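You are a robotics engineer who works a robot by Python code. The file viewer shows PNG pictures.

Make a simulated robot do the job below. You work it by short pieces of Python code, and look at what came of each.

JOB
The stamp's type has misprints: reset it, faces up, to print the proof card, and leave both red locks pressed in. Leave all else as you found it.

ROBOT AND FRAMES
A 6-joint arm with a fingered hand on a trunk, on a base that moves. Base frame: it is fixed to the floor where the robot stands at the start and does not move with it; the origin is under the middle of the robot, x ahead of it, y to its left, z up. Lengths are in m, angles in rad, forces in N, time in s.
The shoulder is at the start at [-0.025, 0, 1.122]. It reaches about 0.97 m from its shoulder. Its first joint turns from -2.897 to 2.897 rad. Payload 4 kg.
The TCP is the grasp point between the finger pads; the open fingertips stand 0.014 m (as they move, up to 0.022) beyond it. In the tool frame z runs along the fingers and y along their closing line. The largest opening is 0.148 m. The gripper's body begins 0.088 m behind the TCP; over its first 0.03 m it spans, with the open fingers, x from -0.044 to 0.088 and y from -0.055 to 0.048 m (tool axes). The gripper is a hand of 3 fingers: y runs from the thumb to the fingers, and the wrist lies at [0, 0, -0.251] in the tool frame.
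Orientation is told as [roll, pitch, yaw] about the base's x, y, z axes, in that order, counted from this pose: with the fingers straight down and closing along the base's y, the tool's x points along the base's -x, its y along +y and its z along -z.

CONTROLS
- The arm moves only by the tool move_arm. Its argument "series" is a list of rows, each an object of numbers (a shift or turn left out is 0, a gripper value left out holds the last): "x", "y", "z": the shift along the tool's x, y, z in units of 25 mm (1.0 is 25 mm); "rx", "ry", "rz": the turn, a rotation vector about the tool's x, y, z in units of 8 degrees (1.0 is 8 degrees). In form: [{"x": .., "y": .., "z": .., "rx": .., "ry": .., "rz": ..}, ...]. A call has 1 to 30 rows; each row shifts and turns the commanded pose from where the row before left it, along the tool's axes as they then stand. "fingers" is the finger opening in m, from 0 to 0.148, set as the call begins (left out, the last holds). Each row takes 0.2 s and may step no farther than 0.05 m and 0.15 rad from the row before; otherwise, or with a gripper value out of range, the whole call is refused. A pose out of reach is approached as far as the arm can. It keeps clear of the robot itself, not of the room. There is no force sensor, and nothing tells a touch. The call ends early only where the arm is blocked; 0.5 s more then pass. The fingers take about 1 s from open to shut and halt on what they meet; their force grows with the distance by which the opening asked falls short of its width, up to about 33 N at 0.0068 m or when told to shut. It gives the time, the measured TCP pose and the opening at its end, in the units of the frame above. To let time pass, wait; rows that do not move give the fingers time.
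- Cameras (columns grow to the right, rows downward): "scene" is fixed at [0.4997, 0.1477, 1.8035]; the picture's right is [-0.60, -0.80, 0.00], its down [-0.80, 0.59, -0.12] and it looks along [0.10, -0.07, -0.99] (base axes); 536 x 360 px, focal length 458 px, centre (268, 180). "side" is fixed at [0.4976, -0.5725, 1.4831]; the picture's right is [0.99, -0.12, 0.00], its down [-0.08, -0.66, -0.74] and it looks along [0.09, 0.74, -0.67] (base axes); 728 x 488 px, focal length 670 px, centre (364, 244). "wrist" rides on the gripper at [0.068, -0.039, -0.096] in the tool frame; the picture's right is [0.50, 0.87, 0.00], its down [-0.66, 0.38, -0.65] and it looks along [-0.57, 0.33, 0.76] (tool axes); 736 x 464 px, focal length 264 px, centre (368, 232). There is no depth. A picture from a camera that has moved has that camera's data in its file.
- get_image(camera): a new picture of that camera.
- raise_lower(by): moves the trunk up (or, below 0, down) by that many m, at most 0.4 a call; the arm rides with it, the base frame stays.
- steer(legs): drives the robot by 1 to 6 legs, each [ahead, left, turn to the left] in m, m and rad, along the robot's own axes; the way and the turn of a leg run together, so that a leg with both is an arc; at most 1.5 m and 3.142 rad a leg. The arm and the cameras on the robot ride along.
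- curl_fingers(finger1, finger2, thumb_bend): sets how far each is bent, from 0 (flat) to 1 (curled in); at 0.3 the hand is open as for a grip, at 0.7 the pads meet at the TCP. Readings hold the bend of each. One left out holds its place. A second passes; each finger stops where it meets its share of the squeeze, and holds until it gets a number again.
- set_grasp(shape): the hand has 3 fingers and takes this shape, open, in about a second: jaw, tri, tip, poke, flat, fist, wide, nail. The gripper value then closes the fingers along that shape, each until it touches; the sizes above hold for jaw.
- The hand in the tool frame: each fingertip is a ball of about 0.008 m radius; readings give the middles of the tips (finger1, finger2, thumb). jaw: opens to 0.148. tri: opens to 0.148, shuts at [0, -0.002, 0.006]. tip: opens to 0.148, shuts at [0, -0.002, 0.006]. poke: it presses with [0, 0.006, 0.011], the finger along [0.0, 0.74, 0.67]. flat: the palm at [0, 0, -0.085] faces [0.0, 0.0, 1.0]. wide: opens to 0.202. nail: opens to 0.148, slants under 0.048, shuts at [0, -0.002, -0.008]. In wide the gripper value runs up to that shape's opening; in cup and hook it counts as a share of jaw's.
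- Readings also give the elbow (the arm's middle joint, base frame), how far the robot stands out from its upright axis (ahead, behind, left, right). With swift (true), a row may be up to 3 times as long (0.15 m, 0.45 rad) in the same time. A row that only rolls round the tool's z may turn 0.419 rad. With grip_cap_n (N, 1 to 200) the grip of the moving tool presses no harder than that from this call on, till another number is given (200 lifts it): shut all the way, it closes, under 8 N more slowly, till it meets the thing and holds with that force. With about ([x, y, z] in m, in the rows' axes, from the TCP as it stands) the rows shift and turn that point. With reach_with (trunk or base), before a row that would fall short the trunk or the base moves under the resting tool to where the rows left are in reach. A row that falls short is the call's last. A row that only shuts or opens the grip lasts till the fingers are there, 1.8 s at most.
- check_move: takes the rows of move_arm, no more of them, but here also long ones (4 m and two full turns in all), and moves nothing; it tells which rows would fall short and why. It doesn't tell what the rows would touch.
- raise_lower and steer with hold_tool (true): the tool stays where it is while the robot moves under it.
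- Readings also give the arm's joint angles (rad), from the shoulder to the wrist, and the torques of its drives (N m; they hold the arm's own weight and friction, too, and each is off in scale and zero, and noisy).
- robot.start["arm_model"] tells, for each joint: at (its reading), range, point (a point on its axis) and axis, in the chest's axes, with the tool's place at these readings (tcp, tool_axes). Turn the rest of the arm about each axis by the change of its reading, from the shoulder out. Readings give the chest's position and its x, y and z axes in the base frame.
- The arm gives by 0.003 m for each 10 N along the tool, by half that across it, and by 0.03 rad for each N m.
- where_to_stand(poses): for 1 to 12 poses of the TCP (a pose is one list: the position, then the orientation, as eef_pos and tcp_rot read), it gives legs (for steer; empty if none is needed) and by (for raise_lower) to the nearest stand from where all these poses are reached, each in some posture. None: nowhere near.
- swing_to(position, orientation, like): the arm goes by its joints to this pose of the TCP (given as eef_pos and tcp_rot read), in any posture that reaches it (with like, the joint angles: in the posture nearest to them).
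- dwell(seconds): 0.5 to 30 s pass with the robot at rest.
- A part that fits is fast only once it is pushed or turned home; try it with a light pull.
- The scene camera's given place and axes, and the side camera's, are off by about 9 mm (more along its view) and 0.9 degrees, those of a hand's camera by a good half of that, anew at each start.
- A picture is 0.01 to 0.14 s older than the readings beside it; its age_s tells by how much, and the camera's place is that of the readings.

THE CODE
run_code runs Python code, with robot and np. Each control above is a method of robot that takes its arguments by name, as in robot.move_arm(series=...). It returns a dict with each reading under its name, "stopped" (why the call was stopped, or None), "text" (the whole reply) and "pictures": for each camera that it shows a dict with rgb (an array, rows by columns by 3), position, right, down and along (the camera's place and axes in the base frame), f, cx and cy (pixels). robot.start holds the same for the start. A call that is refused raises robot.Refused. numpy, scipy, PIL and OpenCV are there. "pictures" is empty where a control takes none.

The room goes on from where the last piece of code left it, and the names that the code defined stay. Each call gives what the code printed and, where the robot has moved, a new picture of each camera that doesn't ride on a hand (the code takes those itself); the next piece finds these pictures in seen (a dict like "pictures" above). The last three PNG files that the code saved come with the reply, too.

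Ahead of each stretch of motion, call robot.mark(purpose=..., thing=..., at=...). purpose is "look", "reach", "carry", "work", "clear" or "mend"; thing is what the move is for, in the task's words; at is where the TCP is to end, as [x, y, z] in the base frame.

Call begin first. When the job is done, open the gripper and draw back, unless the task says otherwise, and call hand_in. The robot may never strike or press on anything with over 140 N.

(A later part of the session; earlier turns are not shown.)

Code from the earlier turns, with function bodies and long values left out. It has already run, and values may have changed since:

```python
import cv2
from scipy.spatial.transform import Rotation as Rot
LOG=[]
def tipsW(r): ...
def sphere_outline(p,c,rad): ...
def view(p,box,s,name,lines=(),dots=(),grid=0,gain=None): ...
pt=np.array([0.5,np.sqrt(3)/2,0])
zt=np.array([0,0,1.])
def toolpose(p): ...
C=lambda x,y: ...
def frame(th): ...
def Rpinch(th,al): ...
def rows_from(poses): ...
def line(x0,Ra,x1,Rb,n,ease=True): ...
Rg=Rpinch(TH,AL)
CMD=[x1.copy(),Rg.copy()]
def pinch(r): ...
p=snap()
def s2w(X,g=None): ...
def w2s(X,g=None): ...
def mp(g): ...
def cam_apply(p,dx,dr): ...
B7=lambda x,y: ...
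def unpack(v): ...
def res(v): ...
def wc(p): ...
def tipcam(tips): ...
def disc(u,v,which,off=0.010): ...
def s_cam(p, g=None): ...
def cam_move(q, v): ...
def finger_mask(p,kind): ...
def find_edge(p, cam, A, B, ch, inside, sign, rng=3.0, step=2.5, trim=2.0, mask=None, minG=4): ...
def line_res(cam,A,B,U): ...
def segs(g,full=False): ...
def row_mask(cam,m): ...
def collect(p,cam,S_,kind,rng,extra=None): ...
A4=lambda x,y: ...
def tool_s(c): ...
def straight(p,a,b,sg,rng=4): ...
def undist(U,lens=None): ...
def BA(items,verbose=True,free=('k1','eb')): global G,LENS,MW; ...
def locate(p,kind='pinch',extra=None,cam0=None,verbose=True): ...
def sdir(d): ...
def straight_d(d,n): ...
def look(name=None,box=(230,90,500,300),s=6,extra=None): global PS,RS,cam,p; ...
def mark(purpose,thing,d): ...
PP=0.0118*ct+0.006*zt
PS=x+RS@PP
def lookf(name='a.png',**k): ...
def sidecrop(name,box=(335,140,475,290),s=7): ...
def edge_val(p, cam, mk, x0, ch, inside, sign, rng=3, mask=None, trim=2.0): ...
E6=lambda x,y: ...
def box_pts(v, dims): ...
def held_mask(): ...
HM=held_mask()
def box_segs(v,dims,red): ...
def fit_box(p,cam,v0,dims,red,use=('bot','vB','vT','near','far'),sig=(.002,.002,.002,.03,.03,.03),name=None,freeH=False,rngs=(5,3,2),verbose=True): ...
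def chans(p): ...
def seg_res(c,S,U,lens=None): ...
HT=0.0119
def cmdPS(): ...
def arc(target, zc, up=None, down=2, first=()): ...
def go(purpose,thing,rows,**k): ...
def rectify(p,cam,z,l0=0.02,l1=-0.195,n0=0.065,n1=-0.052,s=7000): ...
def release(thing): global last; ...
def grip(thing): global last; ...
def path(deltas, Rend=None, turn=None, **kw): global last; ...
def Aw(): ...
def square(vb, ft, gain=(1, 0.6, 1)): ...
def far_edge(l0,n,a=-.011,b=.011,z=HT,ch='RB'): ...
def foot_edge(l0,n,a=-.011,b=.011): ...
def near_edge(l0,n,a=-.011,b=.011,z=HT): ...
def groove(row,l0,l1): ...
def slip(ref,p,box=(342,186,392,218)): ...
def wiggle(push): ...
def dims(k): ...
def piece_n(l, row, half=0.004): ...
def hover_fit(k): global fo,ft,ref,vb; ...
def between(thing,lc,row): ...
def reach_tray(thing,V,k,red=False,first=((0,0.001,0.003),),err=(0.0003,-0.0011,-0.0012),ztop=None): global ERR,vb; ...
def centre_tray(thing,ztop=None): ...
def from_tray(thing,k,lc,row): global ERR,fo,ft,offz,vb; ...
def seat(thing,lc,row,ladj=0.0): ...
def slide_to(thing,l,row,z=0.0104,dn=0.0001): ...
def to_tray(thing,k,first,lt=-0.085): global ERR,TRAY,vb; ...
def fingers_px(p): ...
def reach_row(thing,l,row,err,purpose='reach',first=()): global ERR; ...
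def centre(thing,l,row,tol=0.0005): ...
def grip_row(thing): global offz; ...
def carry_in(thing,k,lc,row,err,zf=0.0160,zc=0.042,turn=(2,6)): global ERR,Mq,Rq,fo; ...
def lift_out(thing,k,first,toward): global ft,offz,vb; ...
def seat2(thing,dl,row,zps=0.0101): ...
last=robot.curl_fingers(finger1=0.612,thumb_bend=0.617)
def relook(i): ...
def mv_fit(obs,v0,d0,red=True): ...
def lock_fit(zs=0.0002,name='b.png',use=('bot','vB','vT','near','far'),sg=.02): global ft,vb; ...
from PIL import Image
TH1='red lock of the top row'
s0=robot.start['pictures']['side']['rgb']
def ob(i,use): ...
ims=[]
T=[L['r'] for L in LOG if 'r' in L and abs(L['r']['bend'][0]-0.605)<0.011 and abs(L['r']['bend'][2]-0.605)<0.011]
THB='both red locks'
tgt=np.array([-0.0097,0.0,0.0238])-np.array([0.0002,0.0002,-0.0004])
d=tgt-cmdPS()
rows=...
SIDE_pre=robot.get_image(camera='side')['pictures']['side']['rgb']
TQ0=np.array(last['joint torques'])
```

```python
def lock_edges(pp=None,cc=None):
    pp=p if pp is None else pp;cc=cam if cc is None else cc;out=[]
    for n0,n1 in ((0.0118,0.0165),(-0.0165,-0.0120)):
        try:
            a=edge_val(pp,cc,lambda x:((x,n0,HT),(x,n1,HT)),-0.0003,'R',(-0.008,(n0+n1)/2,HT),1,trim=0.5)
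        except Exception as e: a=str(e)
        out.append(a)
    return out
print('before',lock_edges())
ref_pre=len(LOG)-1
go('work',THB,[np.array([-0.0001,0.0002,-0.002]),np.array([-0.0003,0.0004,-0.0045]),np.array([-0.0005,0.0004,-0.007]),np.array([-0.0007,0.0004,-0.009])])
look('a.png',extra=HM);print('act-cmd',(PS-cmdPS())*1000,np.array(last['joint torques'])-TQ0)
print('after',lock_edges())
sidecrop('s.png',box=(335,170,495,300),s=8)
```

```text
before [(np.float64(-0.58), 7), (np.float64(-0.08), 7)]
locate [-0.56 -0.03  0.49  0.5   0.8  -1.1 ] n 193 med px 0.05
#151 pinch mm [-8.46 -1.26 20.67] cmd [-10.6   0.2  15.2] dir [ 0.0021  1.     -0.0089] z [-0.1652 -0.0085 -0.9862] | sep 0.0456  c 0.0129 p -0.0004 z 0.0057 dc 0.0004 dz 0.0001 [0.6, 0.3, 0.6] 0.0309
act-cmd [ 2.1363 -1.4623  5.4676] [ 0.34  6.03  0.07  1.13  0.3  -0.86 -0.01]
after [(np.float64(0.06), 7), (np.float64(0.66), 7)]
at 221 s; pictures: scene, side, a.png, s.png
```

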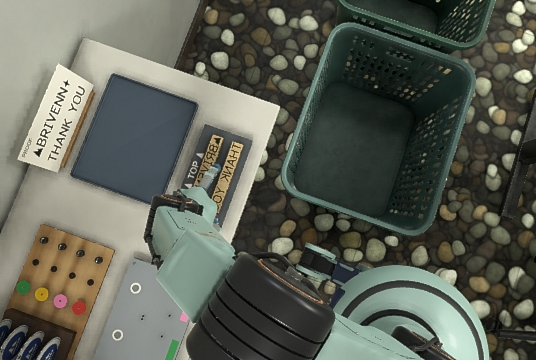

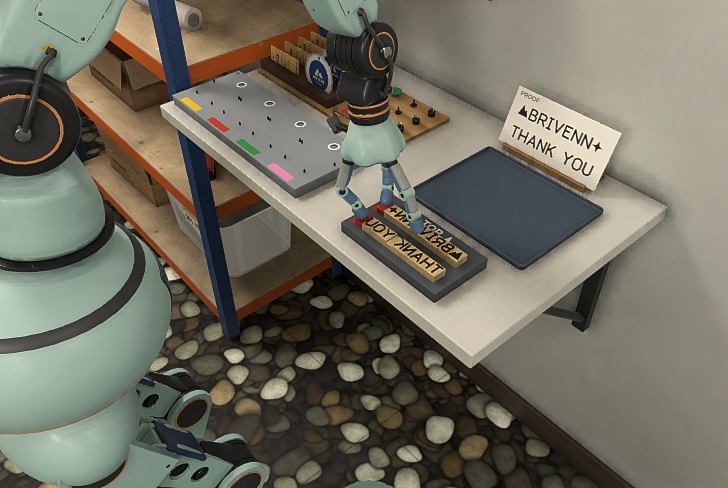

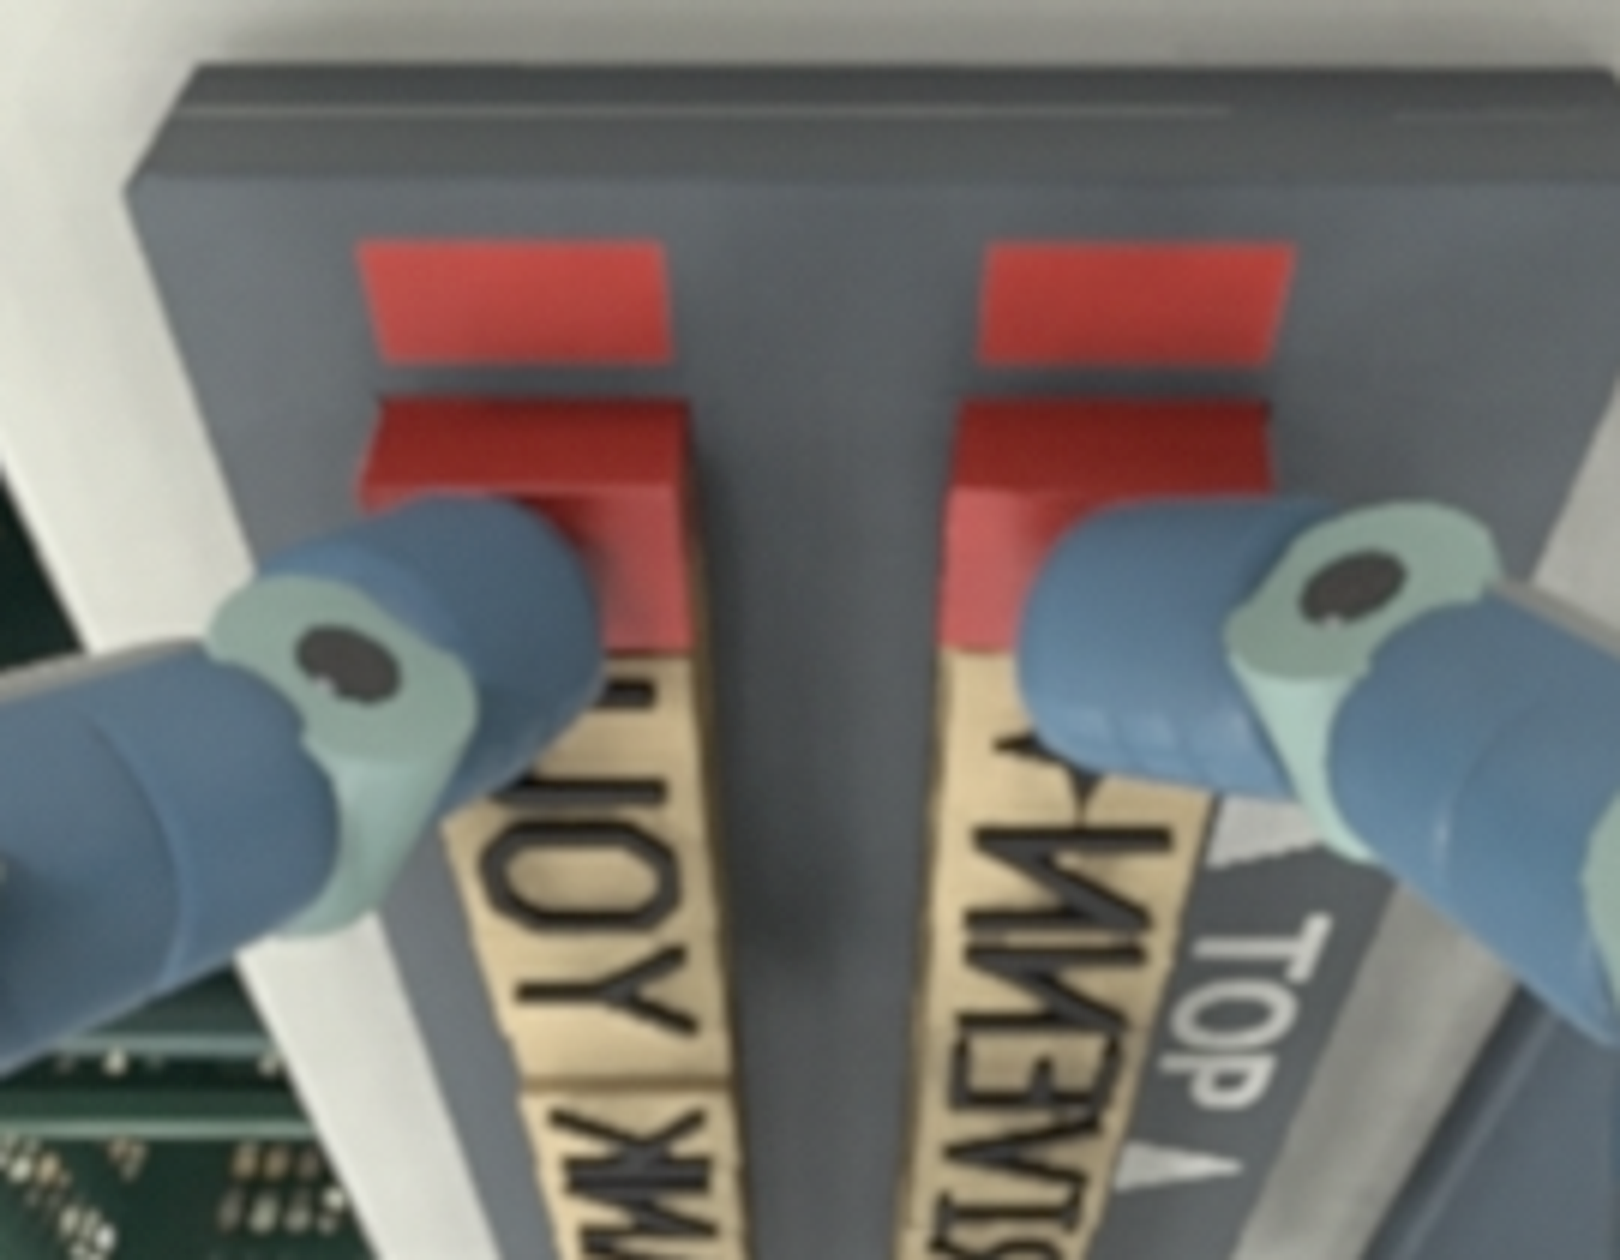

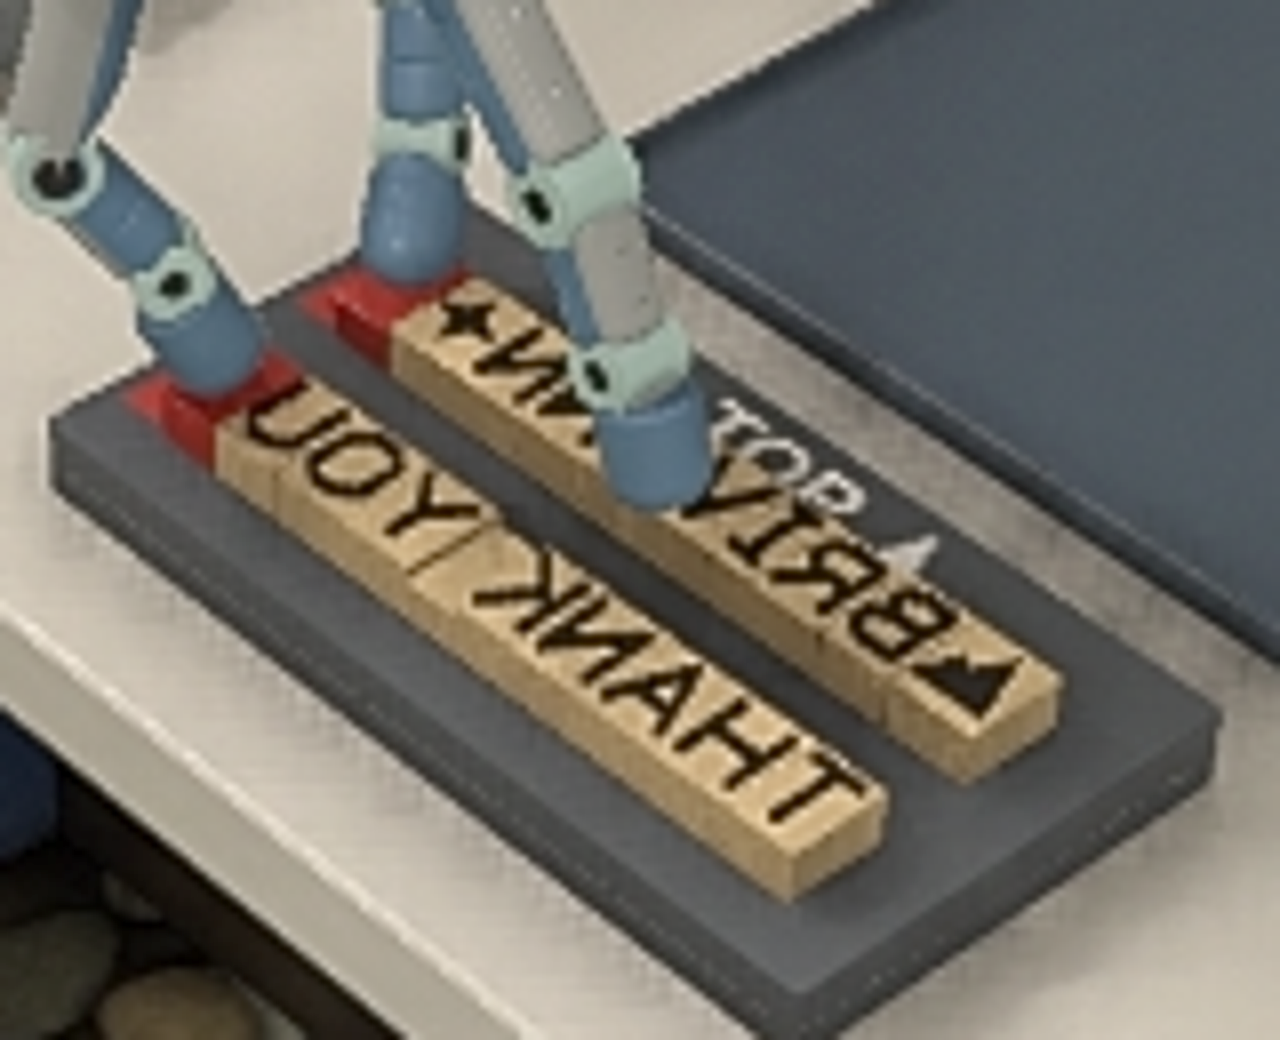

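```python
for i in (4,5,6,14,141,149,150,151):
    print(i,lock_edges(LOG[i]['pic'],LOG[i]['cam']))
ims=[]
for i in (5,14,150,151):
    L=LOG[i]
    im=rectify(L['pic'],L['cam'],HT,l0=0.015,l1=-0.03,n0=0.042,n1=-0.042,s=10000)
    cv2.putText(im,'#%d'%i,(5,60),0,0.8,(255,255,0),2);ims.append(im)
Image.fromarray(np.hstack(ims)).save('cmp.png')
s1=robot.get_image(camera='side')['pictures']['side']['rgb']
box=(348,195,400,235)
ims=[Image.fromarray(s).crop(box).resize((52*12,40*12),Image.BICUBIC) for s in (s0,SIDE_pre,s1)]
o=Image.new('RGB',(624*3,480))
for j,m in enumerate(ims):o.paste(m,(624*j,0))
o.save('cmp2.png')
```

```text
4 [(np.float64(-0.06), 6), (np.float64(0.08), 5)]
5 [(np.float64(0.2), 7), (np.float64(0.36), 6)]
6 [(np.float64(0.24), 7), (np.float64(0.83), 7)]
14 [(np.float64(-0.31), 4), (np.float64(0.33), 7)]
141 [(np.float64(0.23), 7), (np.float64(-1.02), 7)]
149 [(np.float64(-0.79), 7), (nan, 0)]
150 [(np.float64(-0.58), 7), (np.float64(-0.08), 7)]
151 [(np.float64(0.06), 7), (np.float64(0.66), 7)]
at 221 s; pictures: cmp.png, cmp2.png
```

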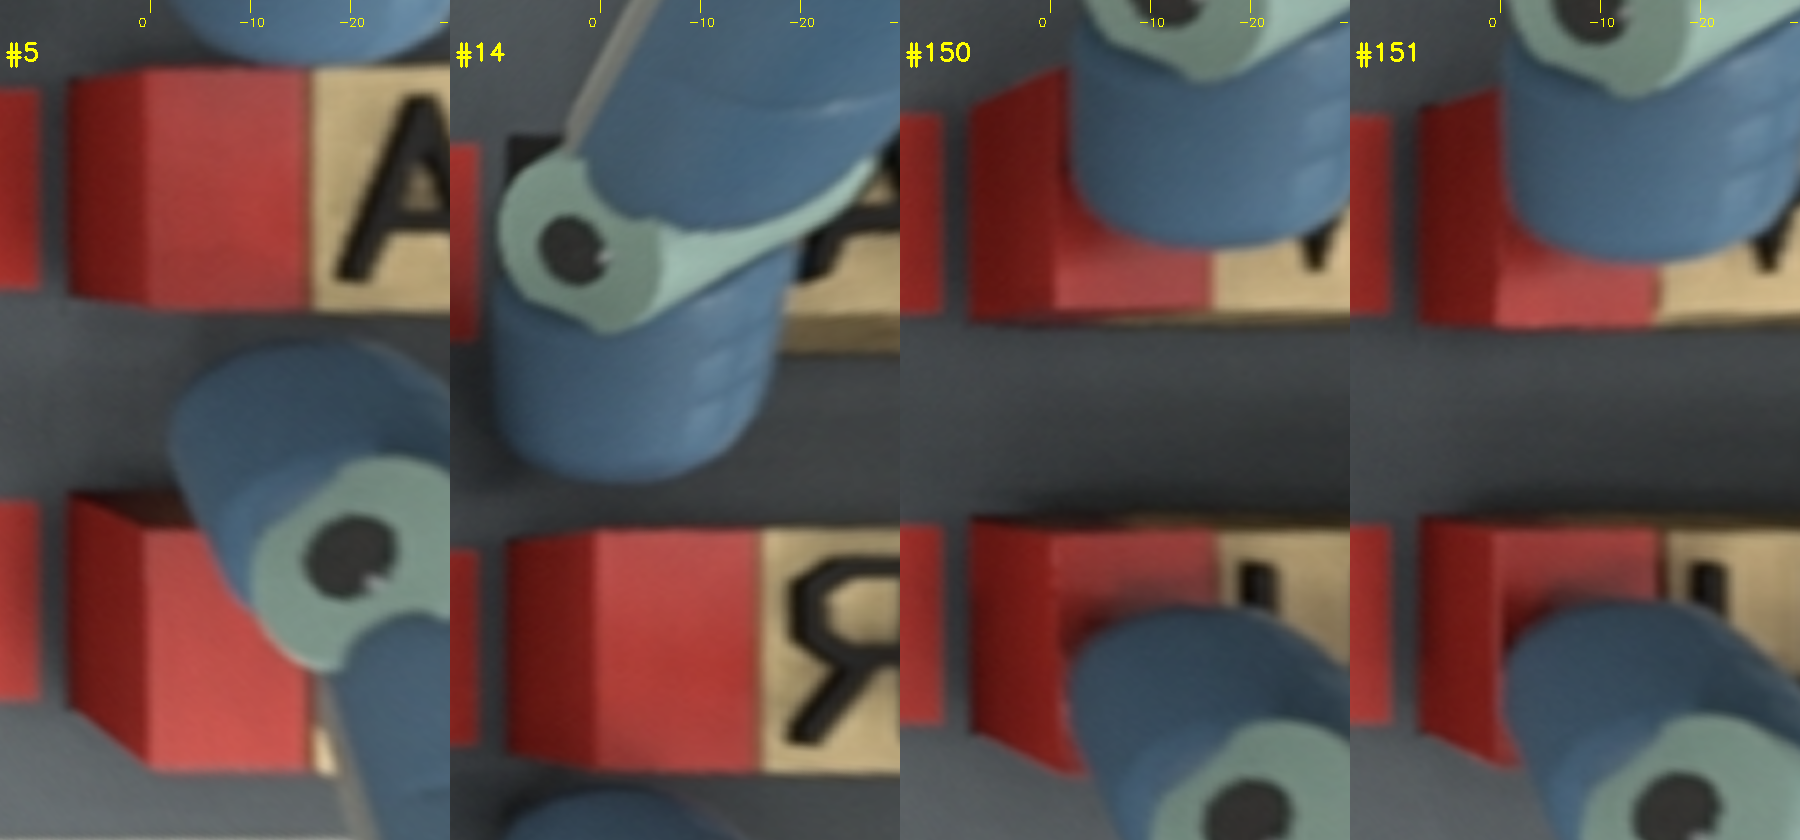

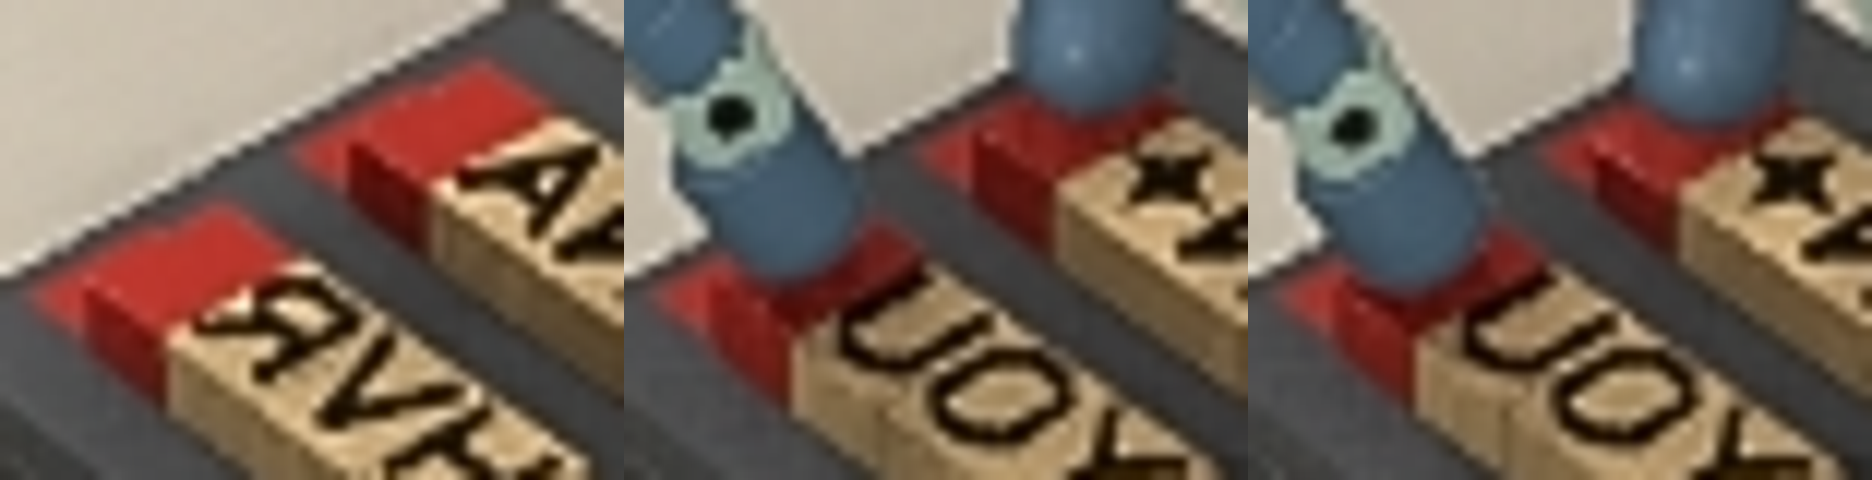

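```python
am=robot.start['arm_model'];print(am if len(str(am))<2500 else str(am)[:2500])
print(last['chest position'],last['chest axes'],last['joint angles'])
```

```text
{'at': [0.56339, 0.25953, 0.0, 2.03034, 0.10751, 0.73967, -2.20959], 'range': [[-2.86234, 2.86234], [-1.46608, 2.05949], [0.0, 0.0], [0.03491, 2.56563], [-2.86234, 2.86234], [-2.00713, 2.00713], [-3.00197, 3.00197]], 'point': [[0.03, 0.0, -0.1675], [0.03, 0.0, 0.0], [0.0544, -0.0154, 0.1086], [0.1423, -0.0709, 0.3521], [0.2338, -0.1288, 0.3079], [0.3833, -0.2232, 0.1531], [0.3928, -0.2232, 0.0837]], 'axis': [[0.0, 0.0, -1.0], [0.5341, 0.8454, 0.0], [0.0, 0.0, 0.0], [0.5341, 0.8454, 0.0], [0.6362, -0.4019, -0.6586], [0.5908, 0.8028, 0.0808], [0.1355, 0.0, -0.9908]], 'slides': [False, False, False, False, False, False, False], 'tcp': [0.4173, -0.2232, -0.0953], 'tool_axes': [[-0.9908, 0.0, -0.1355], [0.0, 1.0, 0.0], [0.1355, 0.0, -0.9908]]}
[0.1712, 0.0962, 1.1256] [[0.8315, 0.539, -0.1345], [-0.5439, 0.8391, -0.0002], [0.1127, 0.0733, 0.9909]] [0.213, 0.52, 0.0, 2.082, -0.353, 0.401, 0.625]
at 221 s; pictures: none, as the robot has not moved
```

```python
def jac(r):
    q=np.array(r['joint angles'])-np.array(am['at']);R=np.eye(3);t=np.zeros(3);Pn=[];Ax=[]
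    for i in range(7):
        a=np.array(am['axis'][i]);pt_=np.array(am['point'][i])
        Pn.append(R@pt_+t);Ax.append(R@a)
        if np.linalg.norm(a)>0:
            Ri=Rot.from_rotvec(a*q[i]).as_matrix();ti=pt_-Ri@pt_
            t=R@ti+t;R=R@Ri
    C=np.array(r['chest axes']).T;c=np.array(r['chest position'])
    tcp=C@(R@np.array(am['tcp'])+t)+c
    return [C@x+c for x in Pn],[C@a for a in Ax],tcp
def force(r,r0):
    Pn,Ax,tcp=jac(r);x=s2w(PS+[0.0017,0,-0.0098])
    J=np.array([np.cross(a,x-P_) for P_,a in zip(Pn,Ax)])
    dt=np.array(r['joint torques'])-np.array(r0['joint torques'])
    idx=[0,1,3,4,5]
    F=np.linalg.lstsq(-J[idx],dt[idx],rcond=None)[0]
    print('tcp err',np.round((tcp-r['eef_pos'])*1000,1),'F stamp',(Aw()@F).round(1),'res',(dt+J@F).round(2));return J
J=force(LOG[151]['r'],LOG[150]['r']);print((J@Aw().T).round(3))
```

```text
tcp err [-0.8 -0.1 -1. ] F stamp [ 1.9 -2.7 16. ] res [ 0.08 -0.03  0.07  0.05  0.3  -0.11 -0.05]
[[-0.452 -0.124  0.016]
 [ 0.052 -0.288 -0.433]
 [ 0.     0.     0.   ]
 [ 0.12  -0.554 -0.176]
 [ 0.103  0.003 -0.012]
 [-0.027 -0.264  0.005]
 [ 0.     0.015 -0.   ]]
at 221 s; pictures: none, as the robot has not moved
```

```python
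A=Aw();Rq=A.T@Rot.from_rotvec([-np.radians(4.5),0,0]).as_matrix()@A@CMD[1]
d=np.array([-0.0001,0.0020,0.0003])
go('work',TH1,[d*0.4,d*0.8,d],Rend=Rq,turn=(0,3))
look('a.png',extra=HM);print('act-cmd',(PS-cmdPS())*1000);force(last,LOG[150]['r'])
print('edges',lock_edges())
ims=[]
for i in (5,14,151,len(LOG)-1):
    L=LOG[i]
    im=rectify(L['pic'],L['cam'],HT,l0=0.015,l1=-0.03,n0=0.042,n1=-0.042,s=10000)
    cv2.putText(im,'#%d'%i,(5,60),0,0.8,(255,255,0),2);ims.append(im)
Image.fromarray(np.hstack(ims)).save('cmp.png')
sidecrop('s.png',box=(335,170,495,300),s=8)
```

```text
locate [-0.36 -0.35 -0.07  0.   -0.26  0.  ] n 205 med px 0.07
#152 pinch mm [-8.91  3.53 20.46] cmd [-10.7   2.2  15.5] dir [-0.0019  0.9974 -0.0714] z [-0.1642 -0.0707 -0.9839] | sep 0.0436  c 0.0133 p -0.0014 z 0.0057 dc -0.0000 dz -0.0024 [0.62, 0.3, 0.61] 0.0289
act-cmd [1.7945 1.3305 4.9581]
tcp err [-0.3  2.8 -1.6] F stamp [ 1.   0.7 11.3] res [ 0.01  0.    0.03 -0.    0.02  0.   -0.02]
edges [(np.float64(0.14), 7), (np.float64(1.07), 4)]
at 223 s; pictures: scene, side, a.png, cmp.png, s.png
```

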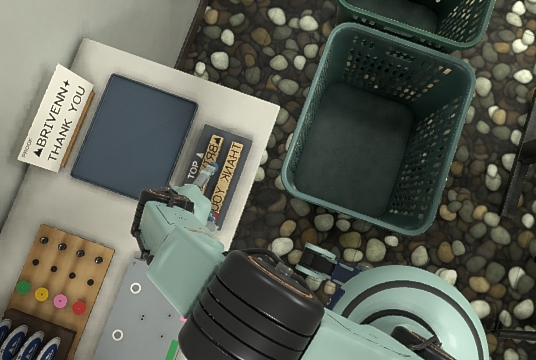

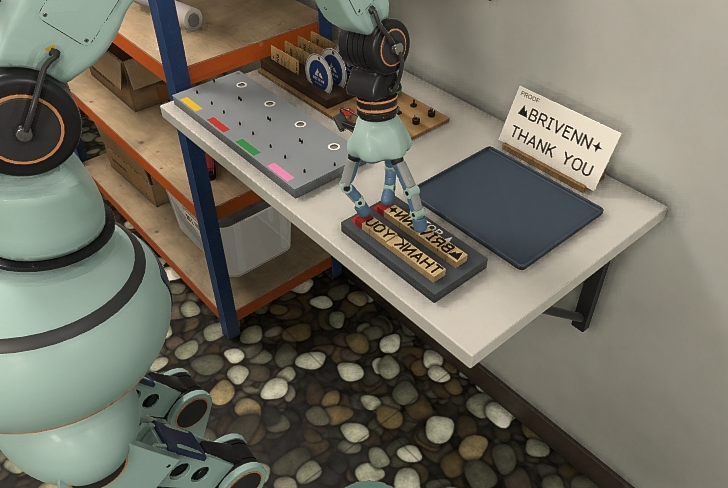

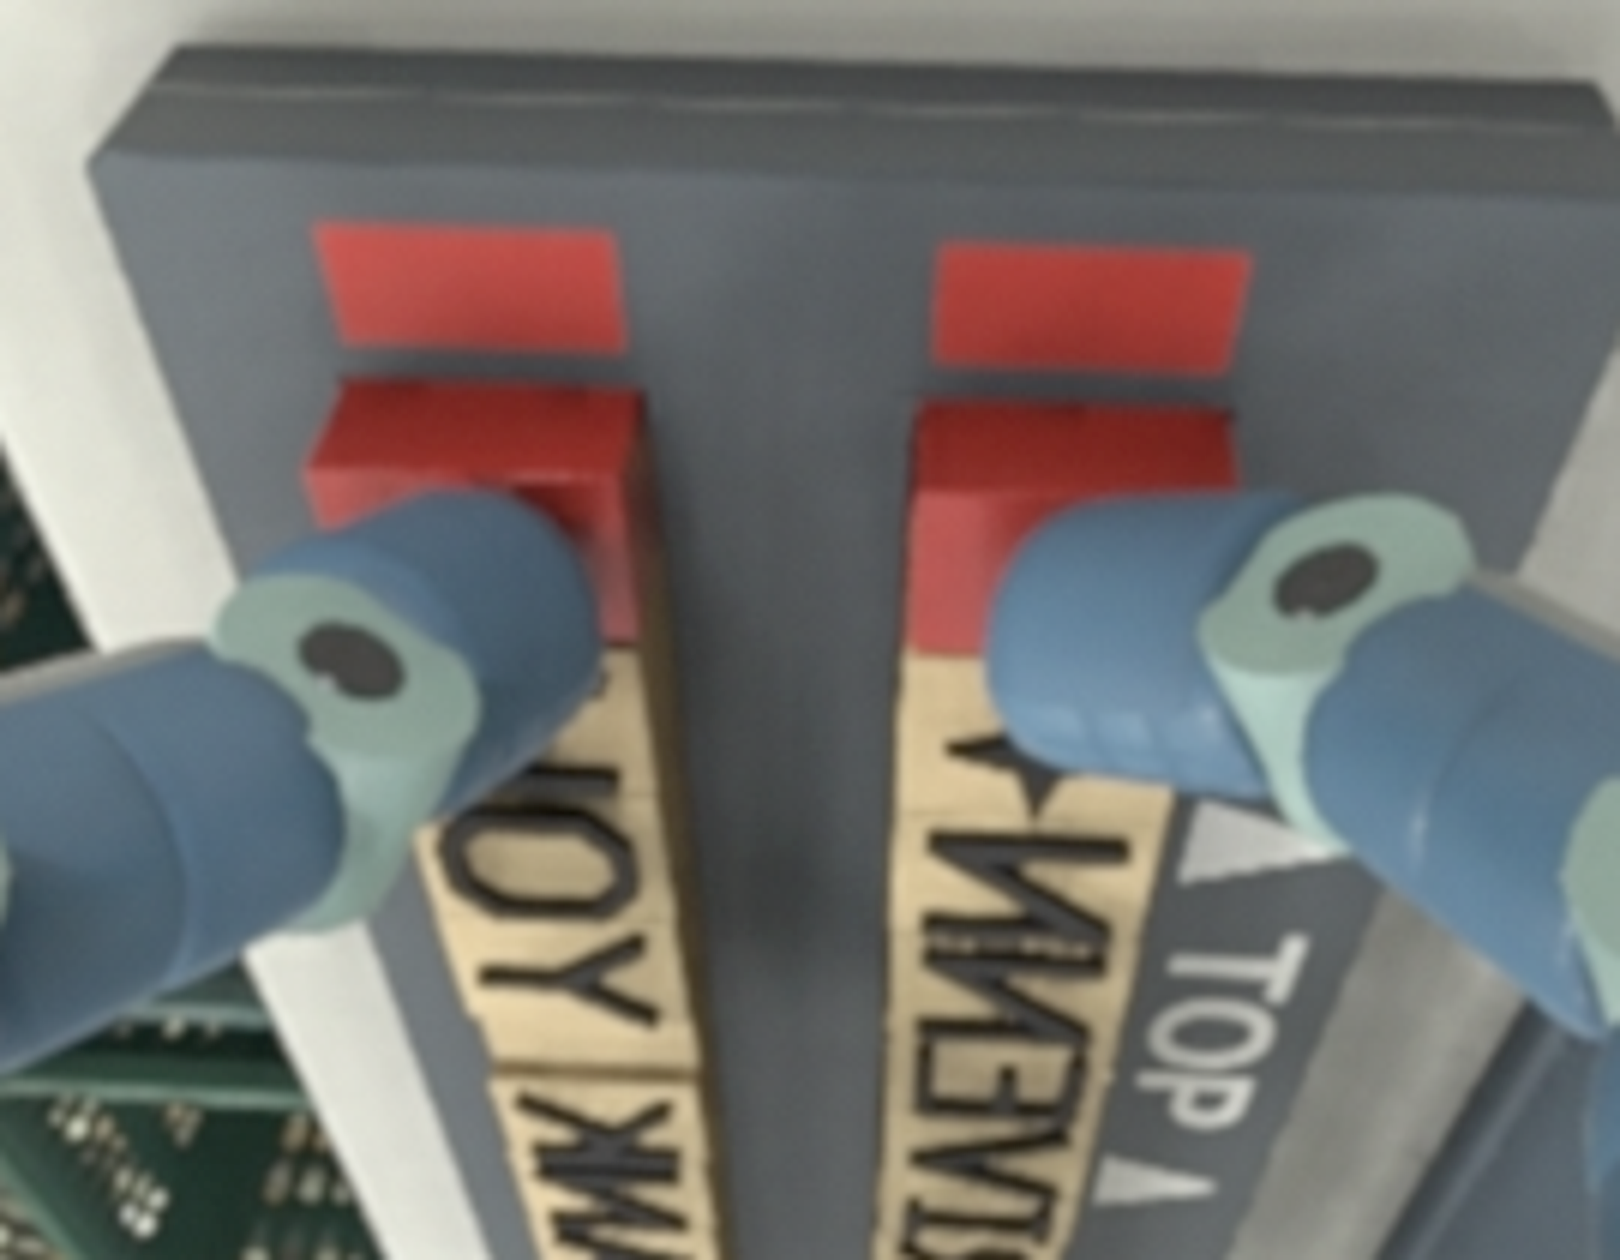

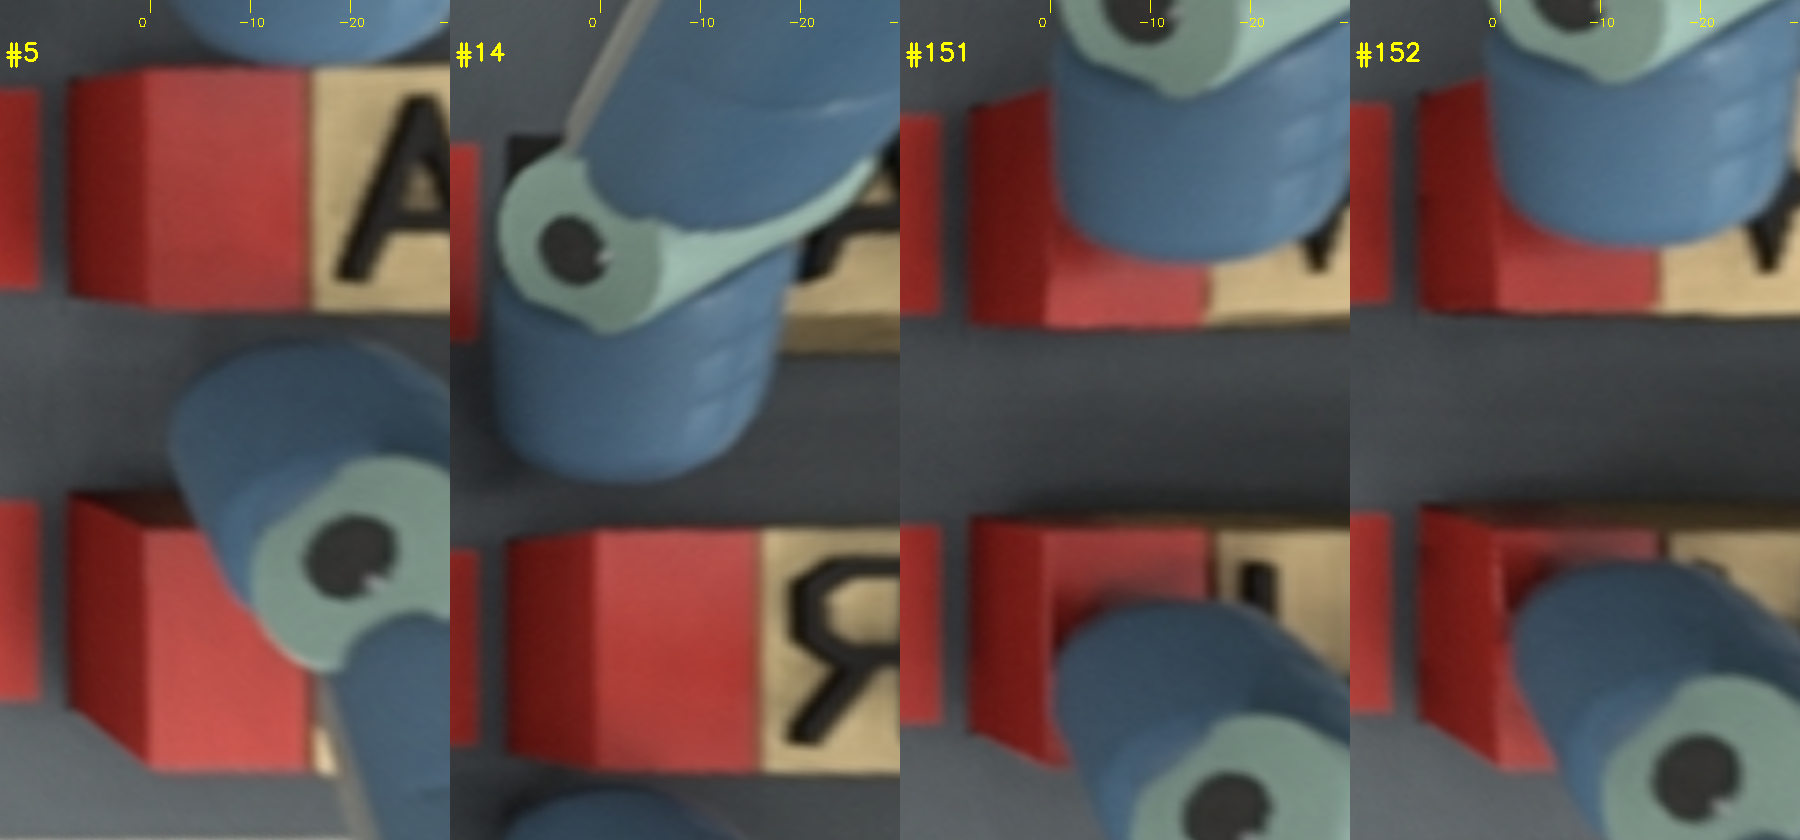

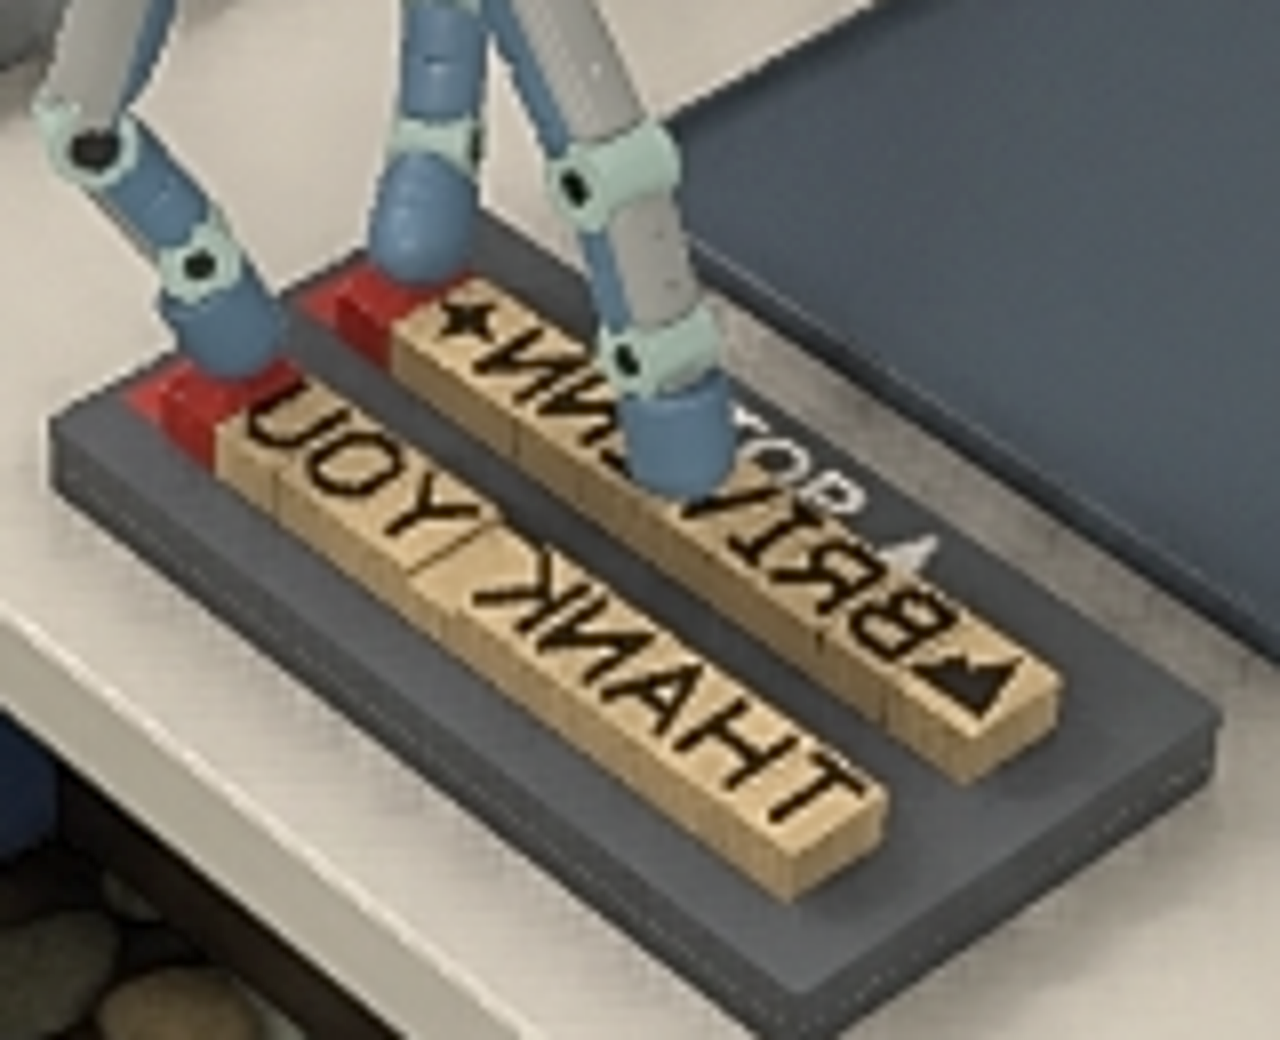

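```python
go('clear',THB,[np.array([0.0003,0,0.004]),np.array([0.0006,-0.0003,0.010]),np.array([0.0006,-0.001,0.022]),np.array([0.0006,-0.002,0.034]),np.array([0.0006,-0.002,0.039])],Rend=Rg,turn=(2,5))
look('a.png',extra=HM)
print('edges',lock_edges())
ims=[]
for i in (4,5,14,len(LOG)-1):
    L=LOG[i]
    im=rectify(L['pic'],L['cam'],HT,l0=0.015,l1=-0.03,n0=0.042,n1=-0.042,s=10000)
    cv2.putText(im,'#%d'%i,(5,60),0,0.8,(255,255,0),2);ims.append(im)
Image.fromarray(np.hstack(ims)).save('cmp.png')
s1=np.mean([robot.get_image(camera='side')['pictures']['side']['rgb'].astype(float) for _ in range(3)],0).astype(np.uint8)
box=(348,195,400,235)
ims=[Image.fromarray(s).crop(box).resize((52*16,40*16),Image.BICUBIC) for s in (s0,s1)]
o=Image.new('RGB',(832*2,640))
for j,m in enumerate(ims):o.paste(m,(832*j,0))
o.save('cmp2.png')
```

```text
locate [ 0.08 -0.59 -0.11 -0.2  -0.03 -1.18] n 186 med px 0.06
#153 pinch mm [-9.98 -0.33 53.4 ] cmd [-10.1   0.2  54.5] dir [-0.0008  1.     -0.0002] z [-0.1727 -0.0004 -0.985 ] | sep 0.0545  c 0.0148 p 0.0041 z 0.0075 dc 0.0030 dz 0.0012 [0.54, 0.3, 0.61] 0.0398
edges [(np.float64(0.06), 6), (np.float64(0.22), 6)]
at 224 s; pictures: scene, side, a.png, cmp.png, cmp2.png
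```

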